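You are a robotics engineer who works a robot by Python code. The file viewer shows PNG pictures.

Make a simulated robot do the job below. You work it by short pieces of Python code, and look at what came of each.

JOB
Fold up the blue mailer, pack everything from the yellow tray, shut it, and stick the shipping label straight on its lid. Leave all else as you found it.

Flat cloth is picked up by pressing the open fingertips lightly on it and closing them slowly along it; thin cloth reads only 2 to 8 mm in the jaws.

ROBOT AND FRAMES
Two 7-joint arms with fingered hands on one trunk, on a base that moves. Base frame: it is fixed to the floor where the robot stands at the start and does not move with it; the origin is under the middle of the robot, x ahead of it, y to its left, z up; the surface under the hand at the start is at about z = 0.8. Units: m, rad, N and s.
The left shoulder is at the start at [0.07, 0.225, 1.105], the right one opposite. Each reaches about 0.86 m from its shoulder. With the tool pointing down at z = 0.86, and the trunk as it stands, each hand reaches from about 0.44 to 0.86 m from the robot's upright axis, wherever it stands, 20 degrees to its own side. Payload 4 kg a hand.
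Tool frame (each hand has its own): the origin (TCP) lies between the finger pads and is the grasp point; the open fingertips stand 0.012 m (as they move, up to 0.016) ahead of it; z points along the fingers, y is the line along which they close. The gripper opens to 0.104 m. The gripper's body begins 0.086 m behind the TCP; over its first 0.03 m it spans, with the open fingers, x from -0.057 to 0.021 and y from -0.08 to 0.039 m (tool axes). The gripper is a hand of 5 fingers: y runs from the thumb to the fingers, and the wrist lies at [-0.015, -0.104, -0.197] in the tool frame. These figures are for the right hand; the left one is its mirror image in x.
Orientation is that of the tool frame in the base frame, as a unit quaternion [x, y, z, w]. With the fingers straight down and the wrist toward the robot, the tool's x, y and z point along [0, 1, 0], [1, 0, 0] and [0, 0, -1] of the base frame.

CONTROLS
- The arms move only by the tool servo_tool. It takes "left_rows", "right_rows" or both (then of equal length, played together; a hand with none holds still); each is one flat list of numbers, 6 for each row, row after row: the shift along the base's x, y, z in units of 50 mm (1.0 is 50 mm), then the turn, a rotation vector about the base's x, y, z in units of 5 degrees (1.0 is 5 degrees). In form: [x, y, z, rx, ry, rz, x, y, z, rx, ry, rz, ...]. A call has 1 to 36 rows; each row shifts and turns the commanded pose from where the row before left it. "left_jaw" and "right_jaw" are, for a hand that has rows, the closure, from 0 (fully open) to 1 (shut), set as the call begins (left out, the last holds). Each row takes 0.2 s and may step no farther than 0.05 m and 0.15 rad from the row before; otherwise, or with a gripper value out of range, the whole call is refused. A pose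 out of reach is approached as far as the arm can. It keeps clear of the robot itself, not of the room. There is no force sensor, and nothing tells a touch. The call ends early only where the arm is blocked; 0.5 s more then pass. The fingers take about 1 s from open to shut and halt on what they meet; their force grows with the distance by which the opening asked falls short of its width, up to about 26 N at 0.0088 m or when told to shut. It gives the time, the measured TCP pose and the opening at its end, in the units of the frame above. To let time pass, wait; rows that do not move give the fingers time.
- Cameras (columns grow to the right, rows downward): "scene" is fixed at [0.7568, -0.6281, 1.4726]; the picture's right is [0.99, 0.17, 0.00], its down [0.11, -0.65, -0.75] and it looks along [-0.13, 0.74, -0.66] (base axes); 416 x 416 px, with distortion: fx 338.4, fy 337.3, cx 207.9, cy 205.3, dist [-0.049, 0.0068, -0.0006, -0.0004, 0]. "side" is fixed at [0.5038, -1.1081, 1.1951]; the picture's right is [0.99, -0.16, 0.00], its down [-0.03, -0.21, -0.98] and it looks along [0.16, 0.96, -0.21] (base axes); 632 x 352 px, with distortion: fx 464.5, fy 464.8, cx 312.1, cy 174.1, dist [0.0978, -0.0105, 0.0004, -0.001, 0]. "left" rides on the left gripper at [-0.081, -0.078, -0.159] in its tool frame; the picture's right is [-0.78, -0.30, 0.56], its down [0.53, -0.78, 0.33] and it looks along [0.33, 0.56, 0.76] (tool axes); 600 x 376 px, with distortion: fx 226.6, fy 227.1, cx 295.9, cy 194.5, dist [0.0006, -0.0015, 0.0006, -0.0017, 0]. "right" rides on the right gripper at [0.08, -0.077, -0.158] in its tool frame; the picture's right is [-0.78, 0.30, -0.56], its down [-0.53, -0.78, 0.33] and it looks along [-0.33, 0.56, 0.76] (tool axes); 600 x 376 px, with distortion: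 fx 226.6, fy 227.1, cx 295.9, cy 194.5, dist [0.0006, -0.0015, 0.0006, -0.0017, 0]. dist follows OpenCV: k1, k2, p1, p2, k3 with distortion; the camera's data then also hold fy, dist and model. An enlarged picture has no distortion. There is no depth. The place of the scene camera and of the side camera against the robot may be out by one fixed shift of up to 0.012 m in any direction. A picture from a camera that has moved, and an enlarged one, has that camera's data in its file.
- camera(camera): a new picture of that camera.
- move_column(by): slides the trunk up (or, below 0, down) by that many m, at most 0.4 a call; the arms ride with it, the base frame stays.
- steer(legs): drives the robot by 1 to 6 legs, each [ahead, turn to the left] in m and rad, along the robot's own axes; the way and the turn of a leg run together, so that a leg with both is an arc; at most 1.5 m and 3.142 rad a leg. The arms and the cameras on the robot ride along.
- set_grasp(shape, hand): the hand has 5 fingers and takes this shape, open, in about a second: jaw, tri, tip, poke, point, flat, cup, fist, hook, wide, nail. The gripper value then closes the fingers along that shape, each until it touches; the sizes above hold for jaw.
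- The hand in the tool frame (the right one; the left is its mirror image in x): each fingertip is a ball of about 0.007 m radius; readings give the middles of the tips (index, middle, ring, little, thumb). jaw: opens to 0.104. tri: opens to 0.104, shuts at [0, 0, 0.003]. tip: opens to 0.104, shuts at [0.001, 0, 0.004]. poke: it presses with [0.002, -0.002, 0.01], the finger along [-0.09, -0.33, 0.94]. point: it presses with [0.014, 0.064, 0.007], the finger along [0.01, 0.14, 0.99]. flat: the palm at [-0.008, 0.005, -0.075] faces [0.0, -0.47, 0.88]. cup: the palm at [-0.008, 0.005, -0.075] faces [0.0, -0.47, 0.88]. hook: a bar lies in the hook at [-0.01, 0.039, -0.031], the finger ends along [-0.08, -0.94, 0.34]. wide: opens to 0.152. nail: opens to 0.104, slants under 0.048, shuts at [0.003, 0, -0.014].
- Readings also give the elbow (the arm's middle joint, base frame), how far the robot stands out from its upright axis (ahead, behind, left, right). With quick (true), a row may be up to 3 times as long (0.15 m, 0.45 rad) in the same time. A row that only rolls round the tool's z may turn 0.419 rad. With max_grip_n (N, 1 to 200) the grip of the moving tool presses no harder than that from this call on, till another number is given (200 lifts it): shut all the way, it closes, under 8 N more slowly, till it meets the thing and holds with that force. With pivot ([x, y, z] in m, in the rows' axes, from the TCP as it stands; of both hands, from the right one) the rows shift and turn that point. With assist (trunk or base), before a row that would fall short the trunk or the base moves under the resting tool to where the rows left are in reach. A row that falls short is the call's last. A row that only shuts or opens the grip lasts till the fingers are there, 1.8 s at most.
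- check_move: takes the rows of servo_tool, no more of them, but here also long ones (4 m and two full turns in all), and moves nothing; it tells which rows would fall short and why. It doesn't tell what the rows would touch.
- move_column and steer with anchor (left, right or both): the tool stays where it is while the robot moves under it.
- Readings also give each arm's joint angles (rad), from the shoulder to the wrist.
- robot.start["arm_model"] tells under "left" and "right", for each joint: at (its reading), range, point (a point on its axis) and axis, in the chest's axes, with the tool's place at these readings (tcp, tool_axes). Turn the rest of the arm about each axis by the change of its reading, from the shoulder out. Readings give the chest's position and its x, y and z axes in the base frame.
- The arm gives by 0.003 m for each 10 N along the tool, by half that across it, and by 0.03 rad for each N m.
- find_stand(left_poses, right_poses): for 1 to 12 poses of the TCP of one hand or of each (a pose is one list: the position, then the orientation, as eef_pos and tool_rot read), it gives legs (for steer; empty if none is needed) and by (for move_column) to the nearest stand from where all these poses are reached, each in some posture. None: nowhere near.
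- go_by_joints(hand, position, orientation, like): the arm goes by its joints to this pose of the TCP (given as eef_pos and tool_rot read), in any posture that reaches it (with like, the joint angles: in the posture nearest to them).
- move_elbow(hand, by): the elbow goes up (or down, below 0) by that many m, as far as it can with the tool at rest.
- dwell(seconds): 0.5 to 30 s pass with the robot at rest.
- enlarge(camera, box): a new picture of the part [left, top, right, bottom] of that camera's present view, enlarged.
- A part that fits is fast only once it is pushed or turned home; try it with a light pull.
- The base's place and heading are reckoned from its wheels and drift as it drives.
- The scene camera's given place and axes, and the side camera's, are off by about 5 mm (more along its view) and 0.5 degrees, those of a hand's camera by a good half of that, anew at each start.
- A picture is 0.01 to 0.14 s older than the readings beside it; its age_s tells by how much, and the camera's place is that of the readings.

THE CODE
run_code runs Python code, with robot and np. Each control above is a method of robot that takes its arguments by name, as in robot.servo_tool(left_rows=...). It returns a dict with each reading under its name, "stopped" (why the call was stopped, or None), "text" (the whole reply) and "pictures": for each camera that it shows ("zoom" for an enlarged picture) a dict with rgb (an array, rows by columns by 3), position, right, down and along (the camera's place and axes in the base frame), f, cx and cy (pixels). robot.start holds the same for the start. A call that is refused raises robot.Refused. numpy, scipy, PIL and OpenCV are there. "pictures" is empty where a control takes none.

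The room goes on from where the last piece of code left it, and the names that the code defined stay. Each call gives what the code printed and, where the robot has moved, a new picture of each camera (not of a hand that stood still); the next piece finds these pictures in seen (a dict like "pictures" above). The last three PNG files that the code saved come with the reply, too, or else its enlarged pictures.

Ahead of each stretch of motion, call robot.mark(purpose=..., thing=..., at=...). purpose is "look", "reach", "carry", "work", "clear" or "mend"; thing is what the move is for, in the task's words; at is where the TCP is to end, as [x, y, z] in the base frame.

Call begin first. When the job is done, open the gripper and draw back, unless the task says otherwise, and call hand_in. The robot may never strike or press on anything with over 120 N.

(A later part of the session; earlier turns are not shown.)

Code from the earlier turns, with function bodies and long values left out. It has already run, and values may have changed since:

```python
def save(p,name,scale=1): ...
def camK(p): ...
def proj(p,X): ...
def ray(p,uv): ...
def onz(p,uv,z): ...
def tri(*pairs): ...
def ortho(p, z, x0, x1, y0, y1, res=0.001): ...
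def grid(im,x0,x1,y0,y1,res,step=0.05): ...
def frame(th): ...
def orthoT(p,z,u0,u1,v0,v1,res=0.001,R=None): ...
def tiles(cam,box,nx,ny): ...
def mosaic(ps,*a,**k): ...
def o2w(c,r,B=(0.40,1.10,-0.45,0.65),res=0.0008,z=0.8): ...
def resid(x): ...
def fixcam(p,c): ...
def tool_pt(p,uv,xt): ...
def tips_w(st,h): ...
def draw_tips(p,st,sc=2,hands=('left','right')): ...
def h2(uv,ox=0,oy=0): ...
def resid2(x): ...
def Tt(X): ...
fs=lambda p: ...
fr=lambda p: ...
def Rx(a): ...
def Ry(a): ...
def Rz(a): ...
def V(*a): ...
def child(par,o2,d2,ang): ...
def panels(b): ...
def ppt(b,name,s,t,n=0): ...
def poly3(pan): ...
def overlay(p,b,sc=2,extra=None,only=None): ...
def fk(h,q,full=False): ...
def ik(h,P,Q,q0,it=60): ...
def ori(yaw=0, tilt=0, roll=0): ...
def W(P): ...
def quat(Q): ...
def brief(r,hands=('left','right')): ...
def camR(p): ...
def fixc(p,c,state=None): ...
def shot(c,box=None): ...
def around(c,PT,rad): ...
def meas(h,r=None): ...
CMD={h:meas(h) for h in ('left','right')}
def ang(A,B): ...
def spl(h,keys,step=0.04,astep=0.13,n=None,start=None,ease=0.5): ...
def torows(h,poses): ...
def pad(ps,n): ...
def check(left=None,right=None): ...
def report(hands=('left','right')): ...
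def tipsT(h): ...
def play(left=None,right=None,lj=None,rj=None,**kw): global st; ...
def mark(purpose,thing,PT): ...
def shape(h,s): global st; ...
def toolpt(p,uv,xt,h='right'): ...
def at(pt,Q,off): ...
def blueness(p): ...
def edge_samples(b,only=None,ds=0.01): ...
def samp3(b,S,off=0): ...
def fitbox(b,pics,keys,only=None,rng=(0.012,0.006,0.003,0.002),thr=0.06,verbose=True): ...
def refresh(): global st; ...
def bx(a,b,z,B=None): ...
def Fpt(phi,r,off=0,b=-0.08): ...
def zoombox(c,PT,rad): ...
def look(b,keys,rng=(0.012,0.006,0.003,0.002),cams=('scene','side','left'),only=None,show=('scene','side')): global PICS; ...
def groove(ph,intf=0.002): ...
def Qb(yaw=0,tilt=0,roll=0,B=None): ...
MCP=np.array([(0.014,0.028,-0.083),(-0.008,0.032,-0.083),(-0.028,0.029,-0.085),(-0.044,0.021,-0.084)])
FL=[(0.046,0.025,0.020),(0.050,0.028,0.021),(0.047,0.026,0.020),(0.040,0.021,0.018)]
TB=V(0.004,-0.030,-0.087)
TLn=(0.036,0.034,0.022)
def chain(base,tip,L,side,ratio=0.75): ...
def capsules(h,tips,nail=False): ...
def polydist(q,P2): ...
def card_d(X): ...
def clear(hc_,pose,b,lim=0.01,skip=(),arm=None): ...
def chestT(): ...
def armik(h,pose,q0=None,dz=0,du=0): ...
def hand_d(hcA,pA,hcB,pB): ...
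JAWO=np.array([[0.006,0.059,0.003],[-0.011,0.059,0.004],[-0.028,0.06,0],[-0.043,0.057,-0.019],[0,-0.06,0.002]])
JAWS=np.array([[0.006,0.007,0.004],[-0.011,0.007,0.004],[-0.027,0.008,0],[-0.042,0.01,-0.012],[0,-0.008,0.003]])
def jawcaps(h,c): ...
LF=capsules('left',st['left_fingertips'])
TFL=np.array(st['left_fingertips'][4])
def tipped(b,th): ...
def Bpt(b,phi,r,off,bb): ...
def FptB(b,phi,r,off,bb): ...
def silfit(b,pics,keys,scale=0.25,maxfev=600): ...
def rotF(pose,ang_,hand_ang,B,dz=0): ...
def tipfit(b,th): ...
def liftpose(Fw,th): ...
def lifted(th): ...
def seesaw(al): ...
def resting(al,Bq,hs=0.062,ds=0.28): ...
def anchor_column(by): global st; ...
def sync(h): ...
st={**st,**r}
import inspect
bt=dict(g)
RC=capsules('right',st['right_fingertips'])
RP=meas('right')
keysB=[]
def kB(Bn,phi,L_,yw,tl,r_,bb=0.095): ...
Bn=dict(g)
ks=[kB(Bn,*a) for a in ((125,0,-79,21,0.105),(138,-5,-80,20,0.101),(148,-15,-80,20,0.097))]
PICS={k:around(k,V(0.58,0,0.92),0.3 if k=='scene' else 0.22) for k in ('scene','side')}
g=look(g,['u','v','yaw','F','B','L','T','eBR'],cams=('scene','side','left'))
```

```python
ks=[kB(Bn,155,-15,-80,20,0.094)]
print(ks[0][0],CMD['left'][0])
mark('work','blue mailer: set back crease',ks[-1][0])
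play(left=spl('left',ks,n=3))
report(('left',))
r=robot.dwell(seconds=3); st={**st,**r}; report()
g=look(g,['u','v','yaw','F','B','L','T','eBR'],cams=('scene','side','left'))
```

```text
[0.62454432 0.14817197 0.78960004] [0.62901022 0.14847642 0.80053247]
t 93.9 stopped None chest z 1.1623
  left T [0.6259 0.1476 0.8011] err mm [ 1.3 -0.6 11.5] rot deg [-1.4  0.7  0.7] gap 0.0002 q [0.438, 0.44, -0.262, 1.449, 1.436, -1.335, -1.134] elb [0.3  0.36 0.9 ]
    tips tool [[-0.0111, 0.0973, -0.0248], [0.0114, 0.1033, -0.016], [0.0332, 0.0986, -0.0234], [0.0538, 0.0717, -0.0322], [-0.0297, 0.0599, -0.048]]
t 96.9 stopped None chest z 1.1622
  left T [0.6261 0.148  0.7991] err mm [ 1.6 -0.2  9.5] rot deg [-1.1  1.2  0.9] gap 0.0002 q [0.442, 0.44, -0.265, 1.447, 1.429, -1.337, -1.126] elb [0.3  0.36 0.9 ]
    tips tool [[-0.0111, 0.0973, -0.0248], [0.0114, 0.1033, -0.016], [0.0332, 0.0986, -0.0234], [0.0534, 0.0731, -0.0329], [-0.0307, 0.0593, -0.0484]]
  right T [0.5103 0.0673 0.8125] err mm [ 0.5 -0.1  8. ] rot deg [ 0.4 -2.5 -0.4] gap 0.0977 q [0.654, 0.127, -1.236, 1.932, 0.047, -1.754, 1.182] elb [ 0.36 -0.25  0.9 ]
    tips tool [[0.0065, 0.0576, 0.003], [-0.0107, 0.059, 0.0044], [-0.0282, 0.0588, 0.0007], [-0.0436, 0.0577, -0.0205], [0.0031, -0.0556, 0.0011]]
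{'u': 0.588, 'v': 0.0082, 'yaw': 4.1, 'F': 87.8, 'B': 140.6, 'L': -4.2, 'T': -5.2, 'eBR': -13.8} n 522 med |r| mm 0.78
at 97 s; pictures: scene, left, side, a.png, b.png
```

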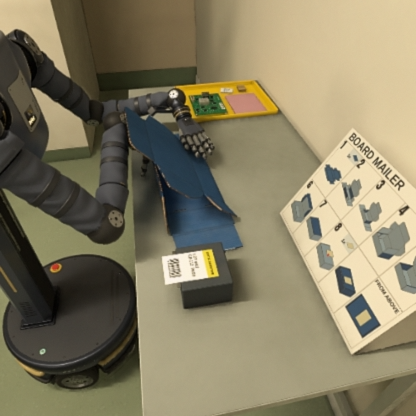

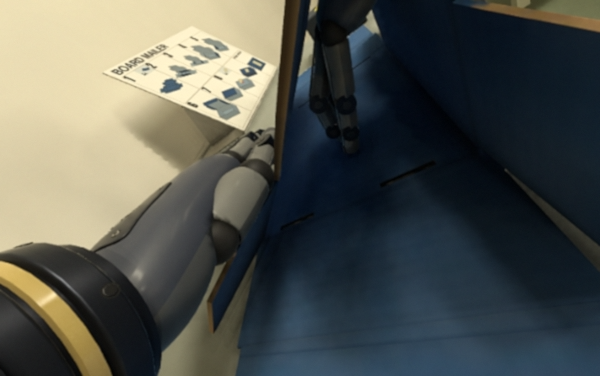

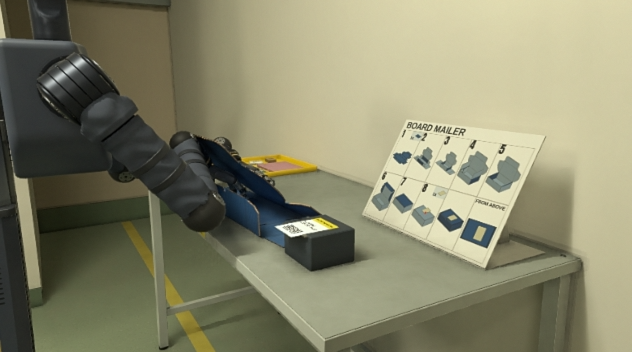

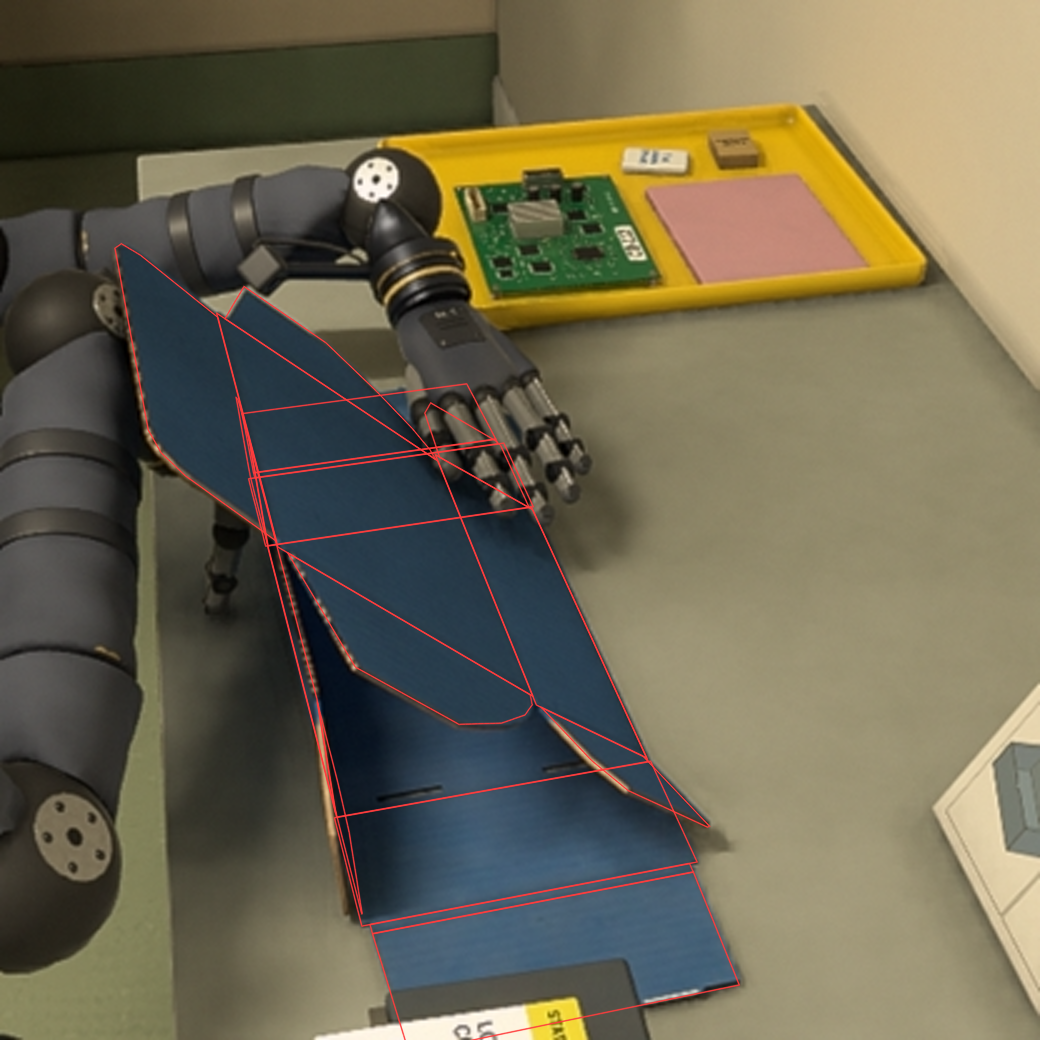

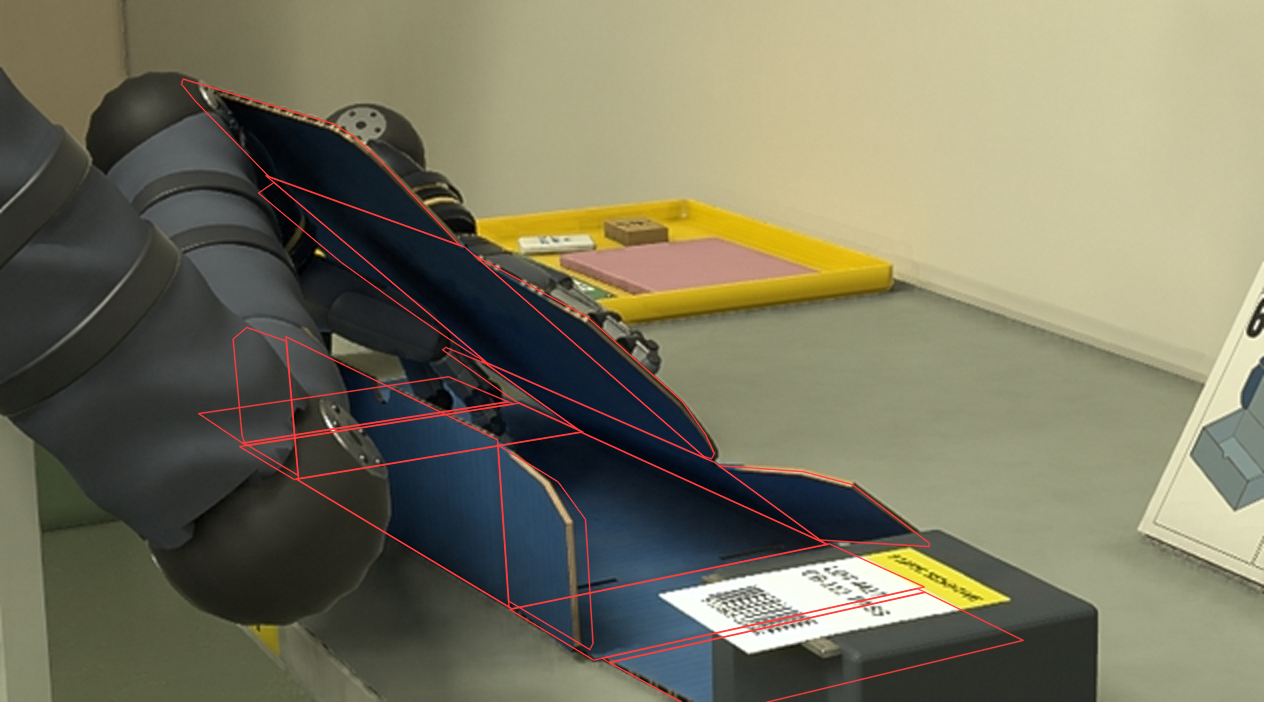

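```python
def ends(hc):
    nm,S,R=hc
    return {n:np.round(S[nm==n][-1],3).tolist() for n in ('idx0','idx1','idx2','mid2','ring_f2','lit2','th0','th1','th2')}
for n in ('RS','RH','LF'): print(n,ends(globals()[n]))
print(JAWO,JAWS,MCP,FL,TB,TLn)
print(ends(jawcaps('right',0)),ends(jawcaps('right',0.5)),ends(jawcaps('right',1)))
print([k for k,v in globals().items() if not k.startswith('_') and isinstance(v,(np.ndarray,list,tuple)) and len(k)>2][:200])
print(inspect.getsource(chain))
```

```text
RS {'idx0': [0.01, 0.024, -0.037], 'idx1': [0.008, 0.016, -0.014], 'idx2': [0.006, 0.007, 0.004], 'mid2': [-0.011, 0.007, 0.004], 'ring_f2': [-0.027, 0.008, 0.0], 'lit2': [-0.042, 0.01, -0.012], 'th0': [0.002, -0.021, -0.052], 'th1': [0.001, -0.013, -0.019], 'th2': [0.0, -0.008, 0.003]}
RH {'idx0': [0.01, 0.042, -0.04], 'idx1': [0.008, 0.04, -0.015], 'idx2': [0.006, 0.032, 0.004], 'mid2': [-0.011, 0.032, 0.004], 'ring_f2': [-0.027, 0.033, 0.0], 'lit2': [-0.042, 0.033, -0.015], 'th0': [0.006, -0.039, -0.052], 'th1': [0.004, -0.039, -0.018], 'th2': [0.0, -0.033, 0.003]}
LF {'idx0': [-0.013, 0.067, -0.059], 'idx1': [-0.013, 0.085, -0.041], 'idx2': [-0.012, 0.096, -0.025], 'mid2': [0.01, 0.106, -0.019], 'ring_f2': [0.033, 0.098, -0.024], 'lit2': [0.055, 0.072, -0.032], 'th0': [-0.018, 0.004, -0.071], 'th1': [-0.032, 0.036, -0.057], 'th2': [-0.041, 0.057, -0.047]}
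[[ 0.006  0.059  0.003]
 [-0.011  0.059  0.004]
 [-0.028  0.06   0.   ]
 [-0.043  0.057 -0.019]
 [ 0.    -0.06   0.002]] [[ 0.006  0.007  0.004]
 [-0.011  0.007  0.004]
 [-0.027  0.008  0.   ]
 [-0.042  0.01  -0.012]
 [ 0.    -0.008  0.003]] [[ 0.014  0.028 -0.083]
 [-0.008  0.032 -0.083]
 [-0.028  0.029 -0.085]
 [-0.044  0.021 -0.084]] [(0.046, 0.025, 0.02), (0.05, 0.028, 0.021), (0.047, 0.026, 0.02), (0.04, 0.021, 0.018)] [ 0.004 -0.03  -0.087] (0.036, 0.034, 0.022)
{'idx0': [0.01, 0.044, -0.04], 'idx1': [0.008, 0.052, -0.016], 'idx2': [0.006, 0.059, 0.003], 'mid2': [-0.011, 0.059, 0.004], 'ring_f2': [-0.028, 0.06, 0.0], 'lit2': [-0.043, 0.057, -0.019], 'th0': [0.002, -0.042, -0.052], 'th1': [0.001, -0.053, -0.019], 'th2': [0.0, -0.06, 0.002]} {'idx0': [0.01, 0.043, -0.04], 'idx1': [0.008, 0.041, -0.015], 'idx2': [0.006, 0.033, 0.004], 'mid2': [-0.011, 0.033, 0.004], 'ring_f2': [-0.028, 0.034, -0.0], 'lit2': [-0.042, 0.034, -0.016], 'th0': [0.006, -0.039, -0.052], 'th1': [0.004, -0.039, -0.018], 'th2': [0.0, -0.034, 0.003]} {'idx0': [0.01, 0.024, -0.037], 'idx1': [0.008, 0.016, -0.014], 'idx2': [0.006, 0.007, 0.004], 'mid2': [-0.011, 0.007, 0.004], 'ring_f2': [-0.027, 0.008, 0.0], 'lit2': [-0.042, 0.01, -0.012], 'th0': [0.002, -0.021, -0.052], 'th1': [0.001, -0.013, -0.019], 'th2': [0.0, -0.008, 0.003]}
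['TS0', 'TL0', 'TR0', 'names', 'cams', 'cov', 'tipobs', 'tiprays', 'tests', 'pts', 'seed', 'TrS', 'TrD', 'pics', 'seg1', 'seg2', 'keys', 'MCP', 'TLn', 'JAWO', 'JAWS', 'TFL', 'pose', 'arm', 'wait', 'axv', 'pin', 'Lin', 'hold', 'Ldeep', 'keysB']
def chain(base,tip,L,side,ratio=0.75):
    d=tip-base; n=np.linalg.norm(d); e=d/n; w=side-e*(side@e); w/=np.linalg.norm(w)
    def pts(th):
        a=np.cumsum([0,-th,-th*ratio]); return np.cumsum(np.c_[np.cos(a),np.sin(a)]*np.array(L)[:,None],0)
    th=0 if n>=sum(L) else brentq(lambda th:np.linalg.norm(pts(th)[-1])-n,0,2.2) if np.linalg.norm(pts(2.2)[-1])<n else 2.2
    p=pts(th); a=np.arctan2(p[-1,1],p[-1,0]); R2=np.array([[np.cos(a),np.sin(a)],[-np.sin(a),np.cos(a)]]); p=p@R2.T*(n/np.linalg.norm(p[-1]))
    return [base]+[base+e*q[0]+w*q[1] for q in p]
at 97 s; pictures: none, as the robot has not moved
```

```python
Bn=dict(g); Bn.update(u=0.589,v=0.0075,yaw=4.0,pitch=0,roll=0,z=0.8015,L=0,T=0); box=dict(Bn)
ks=[kB(Bn,*a) for a in ((138,-5,-80,20,0.101),(125,0,-79,21,0.105),(108,0,-77,24,0.107),(88,0,-75,26,0.107),(70,0,-75,26,0.105,0.10),(58,0,-76,24,0.105,0.125))]
mark('clear','blue mailer: let back wall spring back',ks[-1][0])
play(left=spl('left',ks,step=0.028))
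report(('left',))
g=dict(Bn); g.update(B=73,L=-3,eBR=-3,eBL=0)
PICS={k:around(k,V(0.66,0,0.92),0.3 if k=='scene' else 0.22) for k in ('scene','side')}
g=silfit(g,list(PICS.values()),['B','L','T'])
g=look(g,['u','v','yaw','F','B','L','T','eBR','eBL','eFR','eFL','SL'],cams=('scene','side','left','right'))
save(overlay(PICS['left'],g,2),'c.png')
```

```text
t 99.3 stopped None chest z 1.1622
  left T [0.7592 0.1862 0.8209] err mm [-1.9 -0.5  1.6] rot deg [-0.  -0.1  0.2] gap 0.0002 q [0.894, 0.316, -0.264, 0.691, 1.457, -1.361, -1.468] elb [0.41 0.33 0.98]
    tips tool [[-0.0111, 0.0973, -0.0248], [0.0114, 0.1033, -0.016], [0.0332, 0.0986, -0.0234], [0.0544, 0.074, -0.0333], [-0.0404, 0.0574, -0.0474]]
sil {'B': 74.278, 'L': -2.114, 'T': -2.323} 0.152
{'u': 0.5886, 'v': 0.0085, 'yaw': 4.0, 'F': 87.4, 'B': 71.8, 'L': -0.1, 'T': -0.3, 'eBR': -1.6, 'eBL': -2.1, 'eFR': -5.2, 'eFL': -4.6, 'SL': 0.1} n 561 med |r| mm 0.68
at 100 s; pictures: scene, left, side, a.png, b.png, c.png
```

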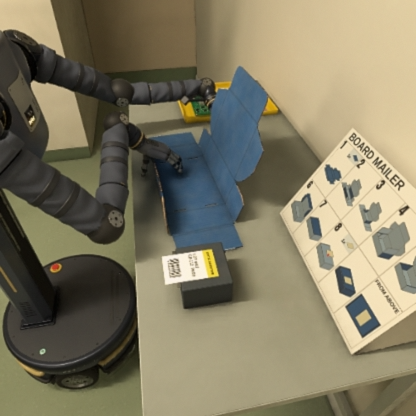

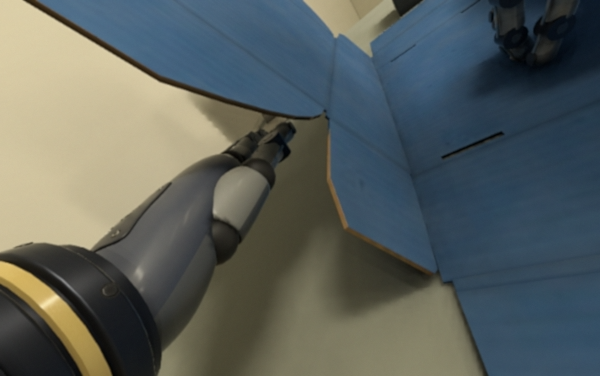

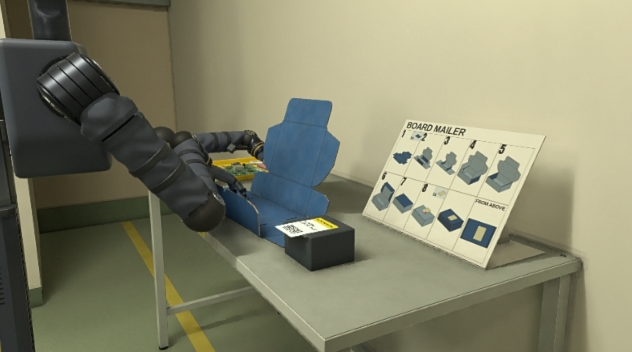

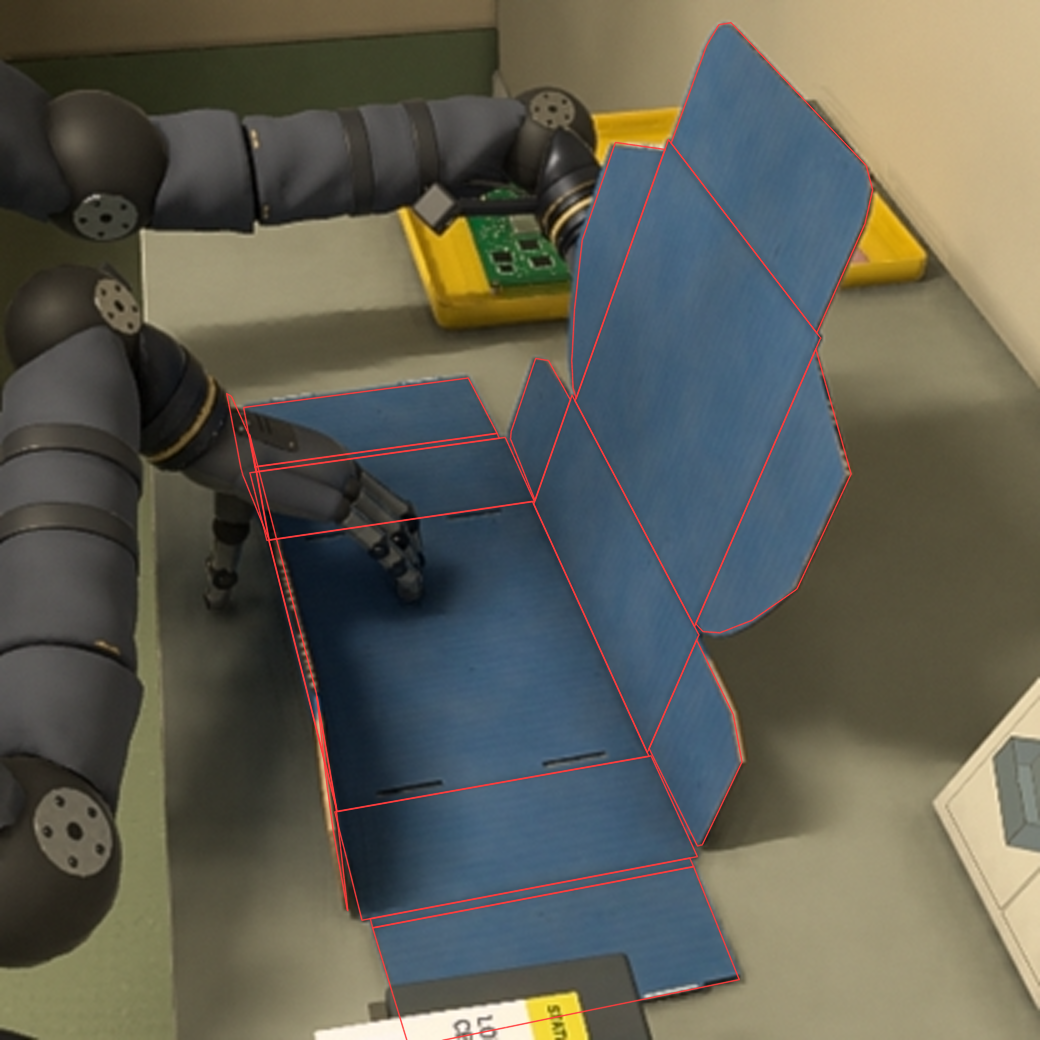

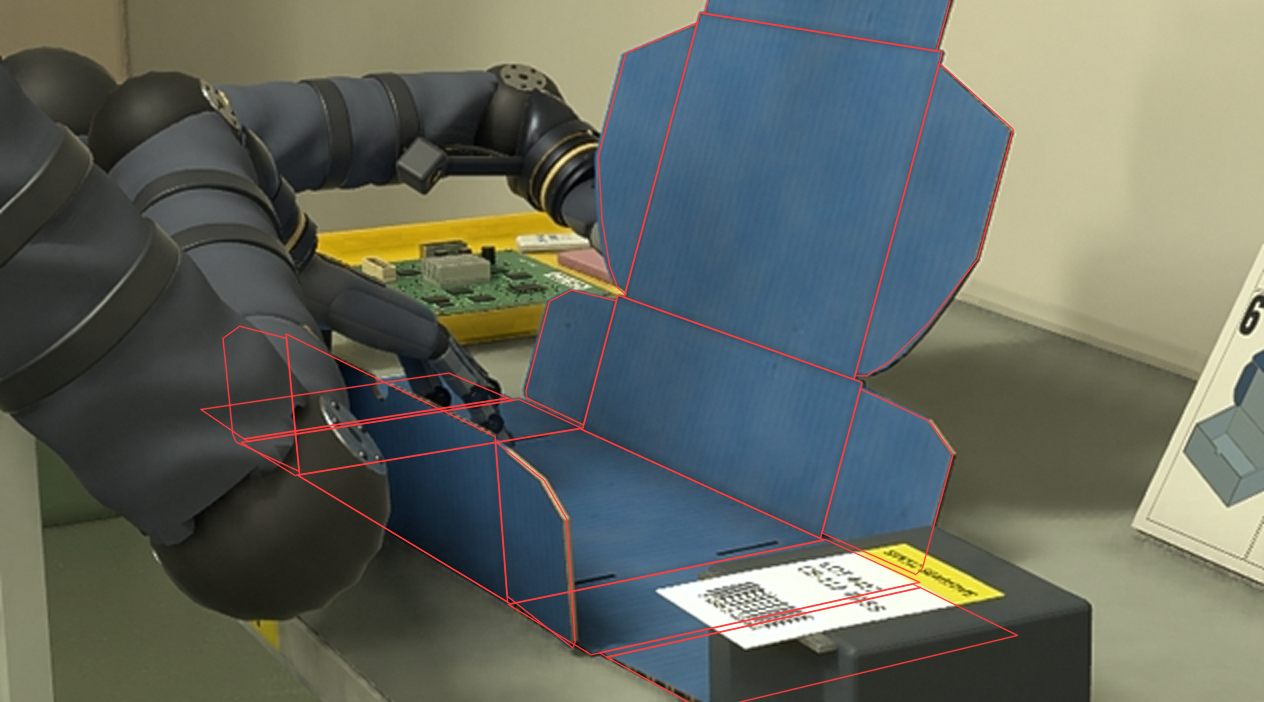

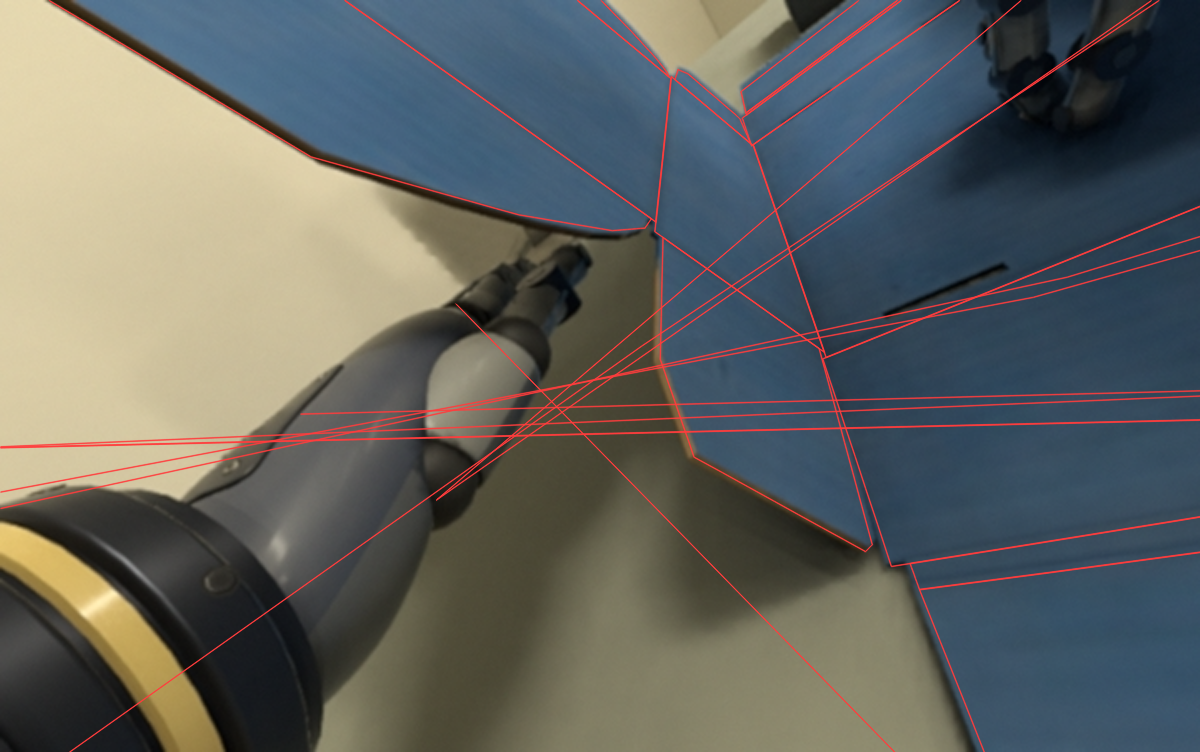

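```python
B0=dict(g); box=dict(g)
print([ (j['range']) for j in robot.start['arm_model']['left']['joints']] if 'joints' in robot.start['arm_model']['left'] else robot.start['arm_model']['left'].keys())
def earpt(b,name,e,r,z,off=0.009,**kw):
    c=dict(b); c[name]=e; c.update(kw); (o,e1,e2,n),_=panels(c)[name]; p=o+r*e2-off*n; return p+e1*(z-p[2])/e1[2],c
def IDX(h,c): return (JAWO[0]+(JAWS[0]-JAWO[0])*c)*(V(-1,1,1) if h=='left' else 1)
def onlyfingers(hc,drop):
    nm,S,R=hc; k=np.array([not any(n.startswith(d) for d in drop) for n in nm]); return nm[k],S[k],R[k]
cl=0.45; LC=jawcaps('left',cl)
RC=capsules('right',st['right_fingertips']); RP=meas('right')
kE=[]
for e,off,r_,yw in ((-2,0.05,0.068,-80),(10,0.022,0.068,-80),(35,0.015,0.068,-80),(60,0.014,0.066,-80),(90,0.015,0.064,-75),(115,0.013,0.064,-65),(140,0.011,0.066,-50)):
    p,c=earpt(B0,'eBL',e,r_,0.816,off,B=76); pose=at(p,Qb(yw,0,0,B0),IDX('left',cl)); kE.append(pose)
    q,er,arm=armik('left',pose)
    print(e,np.round(pose[0],3),'ik',round(er,4),np.round(q,2),'hands',hand_d(LC,pose,RC,RP))
    for Bv in (72,92):
        c['B']=Bv; print('      B',Bv,clear(LC,pose,c,0.006,skip=('table','floor','SL','bL','IL'),arm=arm))
```

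```text
dict_keys(['at', 'range', 'point', 'axis', 'slides', 'tcp', 'tool_axes'])
-2 [0.719 0.251 0.819] ik 0.0 [ 0.96  0.54 -0.71  0.95  1.46 -1.39 -1.22] hands idx0/mid0 187
      B 72 []
      B 92 []
10 [0.675 0.252 0.819] ik 0.0 [ 0.84  0.67 -0.7   1.22  1.5  -1.36 -1.09] hands idx1/idx2 157
      B 72 ['eBL/idx0 -10', 'eBL/idx1 -6']
      B 92 []
35 [0.637 0.243 0.819] ik 0.0 [ 0.74  0.75 -0.68  1.43  1.5  -1.33 -0.99] hands idx0/idx1 128
      B 72 ['eBL/idx1 -8', 'eBL/idx0 -7']
      B 92 ['eBL/idx0 1', 'eBL/idx1 2']
60 [0.615 0.222 0.819] ik 0.0 [ 0.68  0.77 -0.67  1.55  1.47 -1.3  -0.9 ] hands idx0/idx0 98
      B 72 ['eBL/idx0 -10', 'eBL/idx1 -9']
      B 92 ['eBL/idx0 -3', 'eBL/idx1 -2']
90 [0.599 0.191 0.819] ik 0.0 [ 0.62  0.75 -0.66  1.69  1.36 -1.26 -0.71] hands idx0/idx0 66
      B 72 ['eBL/mid0 -10', 'eBL/mid1 -9']
      B 92 ['eBL/mid0 -10', 'eBL/mid1 -9']
115 [0.596 0.159 0.819] ik 0.0 [ 0.58  0.71 -0.66  1.79  1.17 -1.22 -0.42] hands cam/cam 36
      B 72 ['eBL/mid0 -9', 'eBL/mid1 -9']
      B 92 ['B/lit0 0', 'B/lit1 1', 'eBL/ring_f0 -10', 'eBL/mid0 -10', 'L/lit0 6', 'dL/lit0 5']
140 [0.602 0.128 0.819] ik 0.0 [ 0.56  0.62 -0.68  1.86  0.88 -1.23 -0.05] hands cam/cam 26
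      B 72 ['eBL/mid0 -10', 'eBL/ring_f1 -9']
      B 92 ['B/lit0 -8', 'B/lit1 -7', 'eBL/idx0 -10', 'eBL/idx1 -9', 'L/lit0 -3', 'L/lit1 4', 'dL/lit0 -1', 'dL/palm 6']
at 100 s; pictures: none, as the robot has not moved
```

```python
p0=(bx(0.168,0.245,0.822,B0),Qb(-78,2,0,B0))
print(clear(LF,p0,B0,0.015), clear(jawcaps('left',0),p0,B0,0.015))
mark('reach','blue mailer: back left ear',p0[0])
play(left=spl('left',[p0],step=0.035))
shape('left','nail'); report(('left',))
p=around('scene',CMD['left'][0]+V(0,0,0.05),0.13); save(p,'a.png',1.2); save(shot('left'),'b.png',2)
```

```text
[] ['table/th2 10', 'table/mid2 13']
t 102.9 stopped None chest z 1.1621
  left T [0.7377 0.2637 0.8233] err mm [-1.5 -0.9  1.3] rot deg [ 0.2 -0.2  0. ] gap 0.0919 q [0.969, 0.424, -0.429, 0.775, 1.25, -1.485, -1.323] elb [0.41 0.35 1.  ]
    tips tool [[-0.001, 0.059, 0.0017], [0.0087, -0.003, -0.0419], [0.025, -0.0074, -0.0488], [0.038, -0.0087, -0.0562], [-0.0088, -0.0524, 0.0047]]
at 103 s; pictures: scene, left, side, a.png, b.png
```

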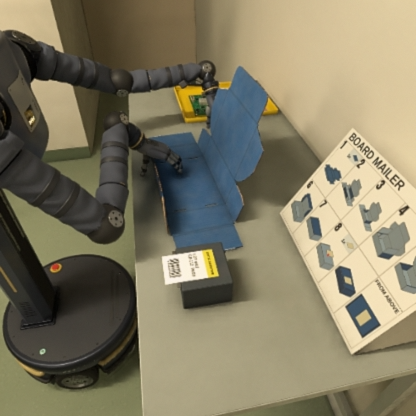

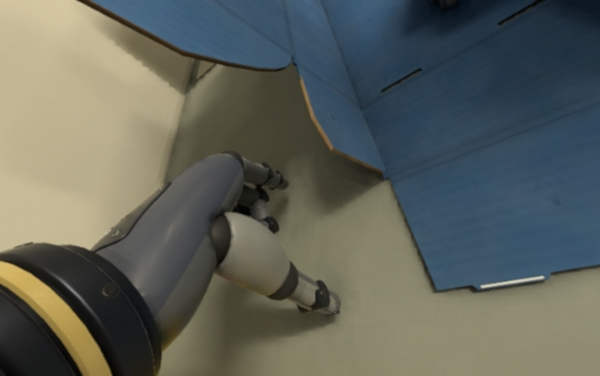

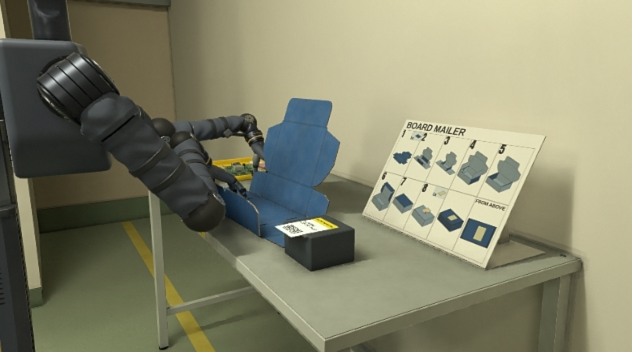

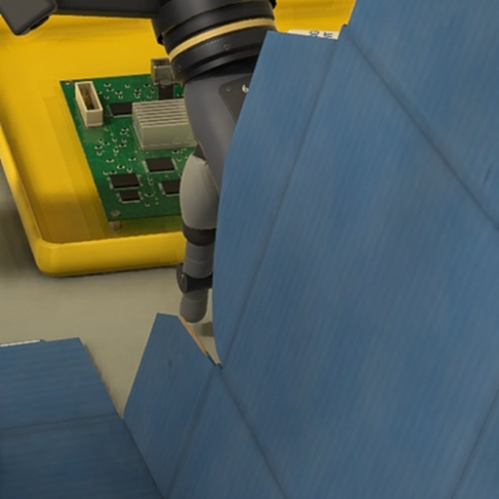

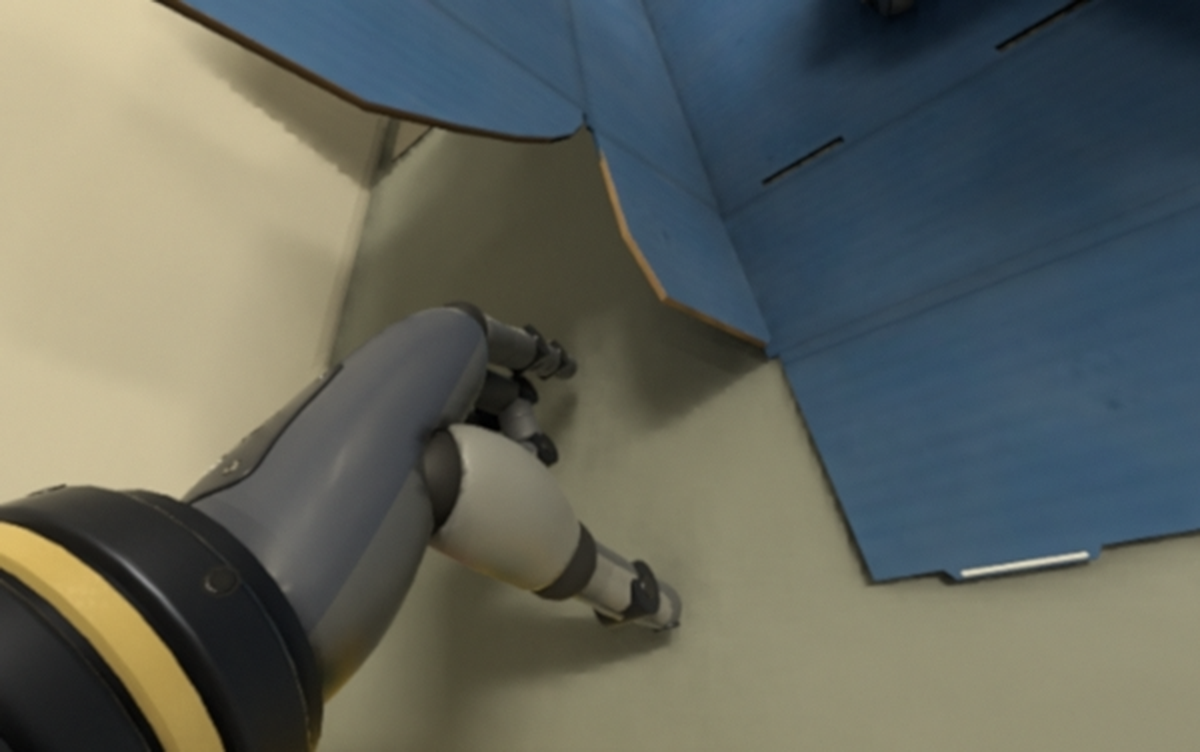

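```python
NAILO=np.array(st['left_fingertips'])*V(-1,1,1)
def nailtips(h,c):
    T=NAILO.copy(); T[0]=V(0.001,0.059-0.052*c,0.002); T[4]=V(0.0088-0.010*c,-0.0524+0.044*c,0.0045); return T*(V(-1,1,1) if h=='left' else 1)
cl=0.3; NT=nailtips('left',cl); LC=capsules('left',NT)
kE=[]
for e,off,r_,yw in ((-2,0.04,0.068,-78),(10,0.024,0.070,-78),(35,0.016,0.070,-78),(60,0.014,0.068,-78),(90,0.011,0.066,-70),(115,0.010,0.066,-55),(140,0.009,0.068,-38)):
    p,c=earpt(B0,'eBL',e,r_,0.820,off,B=78); pose=at(p,Qb(yw,0,0,B0),NT[0]); kE.append(pose)
    q,er,arm=armik('left',pose)
    print(e,np.round(pose[0],3),'ik',round(er,4),np.round(q,2),'hands',hand_d(LC,pose,RC,RP))
    for Bv in (72,90):
        c['B']=Bv; print('      B',Bv,clear(LC,pose,c,0.006,skip=('table','floor','SL','bL','IL'),arm=arm))
check(left=spl('left',kE,step=0.02))
```

```text
-2 [0.7   0.256 0.822] ik 0.0 [ 0.9   0.61 -0.69  1.09  1.47 -1.37 -1.13] hands idx0/mid0 179
      B 72 ['eBL/idx0 4']
      B 90 []
10 [0.668 0.261 0.822] ik 0.0 [ 0.81  0.71 -0.68  1.27  1.5  -1.35 -1.06] hands idx1/idx2 161
      B 72 ['eBL/idx0 -10', 'eBL/idx1 -7']
      B 90 []
35 [0.629 0.251 0.822] ik 0.0 [ 0.7   0.79 -0.65  1.47  1.5  -1.32 -0.96] hands idx0/idx0 131
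      B 72 ['eBL/idx1 -9', 'eBL/idx0 -7']
      B 90 ['eBL/idx0 1', 'eBL/idx1 2']
60 [0.605 0.229 0.822] ik 0.0 [ 0.64  0.8  -0.64  1.6   1.46 -1.29 -0.87] hands idx0/idx0 99
      B 72 ['eBL/idx0 -10', 'eBL/idx1 -9']
      B 90 ['eBL/idx0 -2', 'eBL/idx1 -1']
90 [0.588 0.191 0.822] ik 0.0 [ 0.56  0.78 -0.62  1.77  1.3  -1.23 -0.59] hands idx0/idx0 63
      B 72 ['eBL/idx0 -6', 'eBL/idx1 -5']
      B 90 ['eBL/idx0 -6', 'eBL/idx1 -5']
115 [0.582 0.156 0.822] ik 0.0 [ 0.51  0.72 -0.63  1.91  1.01 -1.21 -0.17] hands cam/cam 9
      B 72 ['eBL/idx1 -2', 'eBL/idx2 -1']
      B 90 ['eBL/idx0 -7', 'eBL/idx1 -6']
140 [0.589 0.12  0.822] ik 0.0 [ 0.52  0.61 -0.7   1.97  0.68 -1.28  0.25] hands cam/ring 12
      B 72 ['eBL/idx1 -1', 'eBL/idx2 0']
      B 90 ['eBL/idx0 -8', 'eBL/idx1 -8']
check(16 rows): every row is in reach
at 103 s; pictures: scene, side
```

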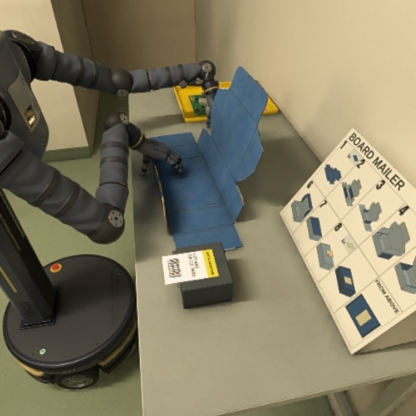

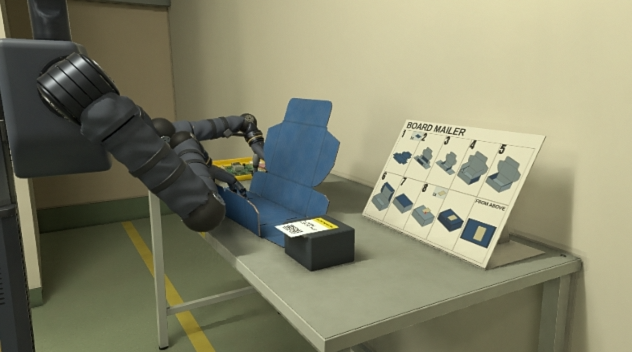

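```python
kE=[]
for e,off,r_,yw in ((-2,0.04,0.066,-78),(10,0.024,0.068,-78),(35,0.016,0.068,-78),(60,0.014,0.065,-78),(90,0.011,0.063,-76),(115,0.010,0.064,-70),(139,0.009,0.067,-58)):
    p,c=earpt(B0,'eBL',e,r_,0.820,off,B=77); pose=at(p,Qb(yw,0,0,B0),NT[0]); kE.append(pose)
    if e>80: print(e,hand_d(LC,pose,RC,RP),clear(LC,pose,c,0.006,skip=('table','floor','SL','bL','IL')))
mark('work','blue mailer: fold back left ear in',kE[-1][0])
play(left=spl('left',kE,step=0.022),lj=cl)
report()
g=dict(B0); g.update(eBL=135,B=70)
g=look(g,['u','v','yaw','F','B','L','eBL'],cams=('scene','side','left','right'))
save(overlay(PICS['left'],g,2,only=('eBL','B','floor')),'c.png')
```

```text
90 idx1/idx1 65 ['eBL/idx0 -5', 'eBL/idx1 -4']
115 idx0/mid0 45 ['eBL/idx1 -3', 'eBL/idx2 -2']
139 cam/cam 23 ['eBL/idx1 -1', 'eBL/idx2 -0']
t 106.1 stopped None chest z 1.1621
  left T [0.5987 0.1313 0.824 ] err mm [-0.5 -1.2  2. ] rot deg [ 0.1 -0.1 -0.1] gap 0.0732 q [0.459, 0.473, -0.449, 1.836, 0.888, -1.403, -0.342] elb [0.3  0.37 0.9 ]
    tips tool [[-0.0006, 0.0428, 0.0043], [0.0089, -0.003, -0.047], [0.0249, -0.0072, -0.0561], [0.0359, -0.0082, -0.0616], [0.0001, -0.0447, 0.0037]]
  right T [0.5102 0.0675 0.8124] err mm [0.4 0.2 7.9] rot deg [ 0.4 -2.3 -0.3] gap 0.098 q [0.654, 0.127, -1.234, 1.932, 0.049, -1.756, 1.182] elb [ 0.36 -0.25  0.9 ]
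    tips tool [[0.0065, 0.0576, 0.003], [-0.0107, 0.059, 0.0044], [-0.0282, 0.0588, 0.0007], [-0.0436, 0.0577, -0.0205], [0.0029, -0.0572, 0.0001]]
{'u': 0.5886, 'v': 0.0083, 'yaw': 4.0, 'F': 88.0, 'B': 75.8, 'L': -0.7, 'eBL': 139.7} n 551 med |r| mm 0.65
at 106 s; pictures: scene, left, side, a.png, b.png, c.png
```

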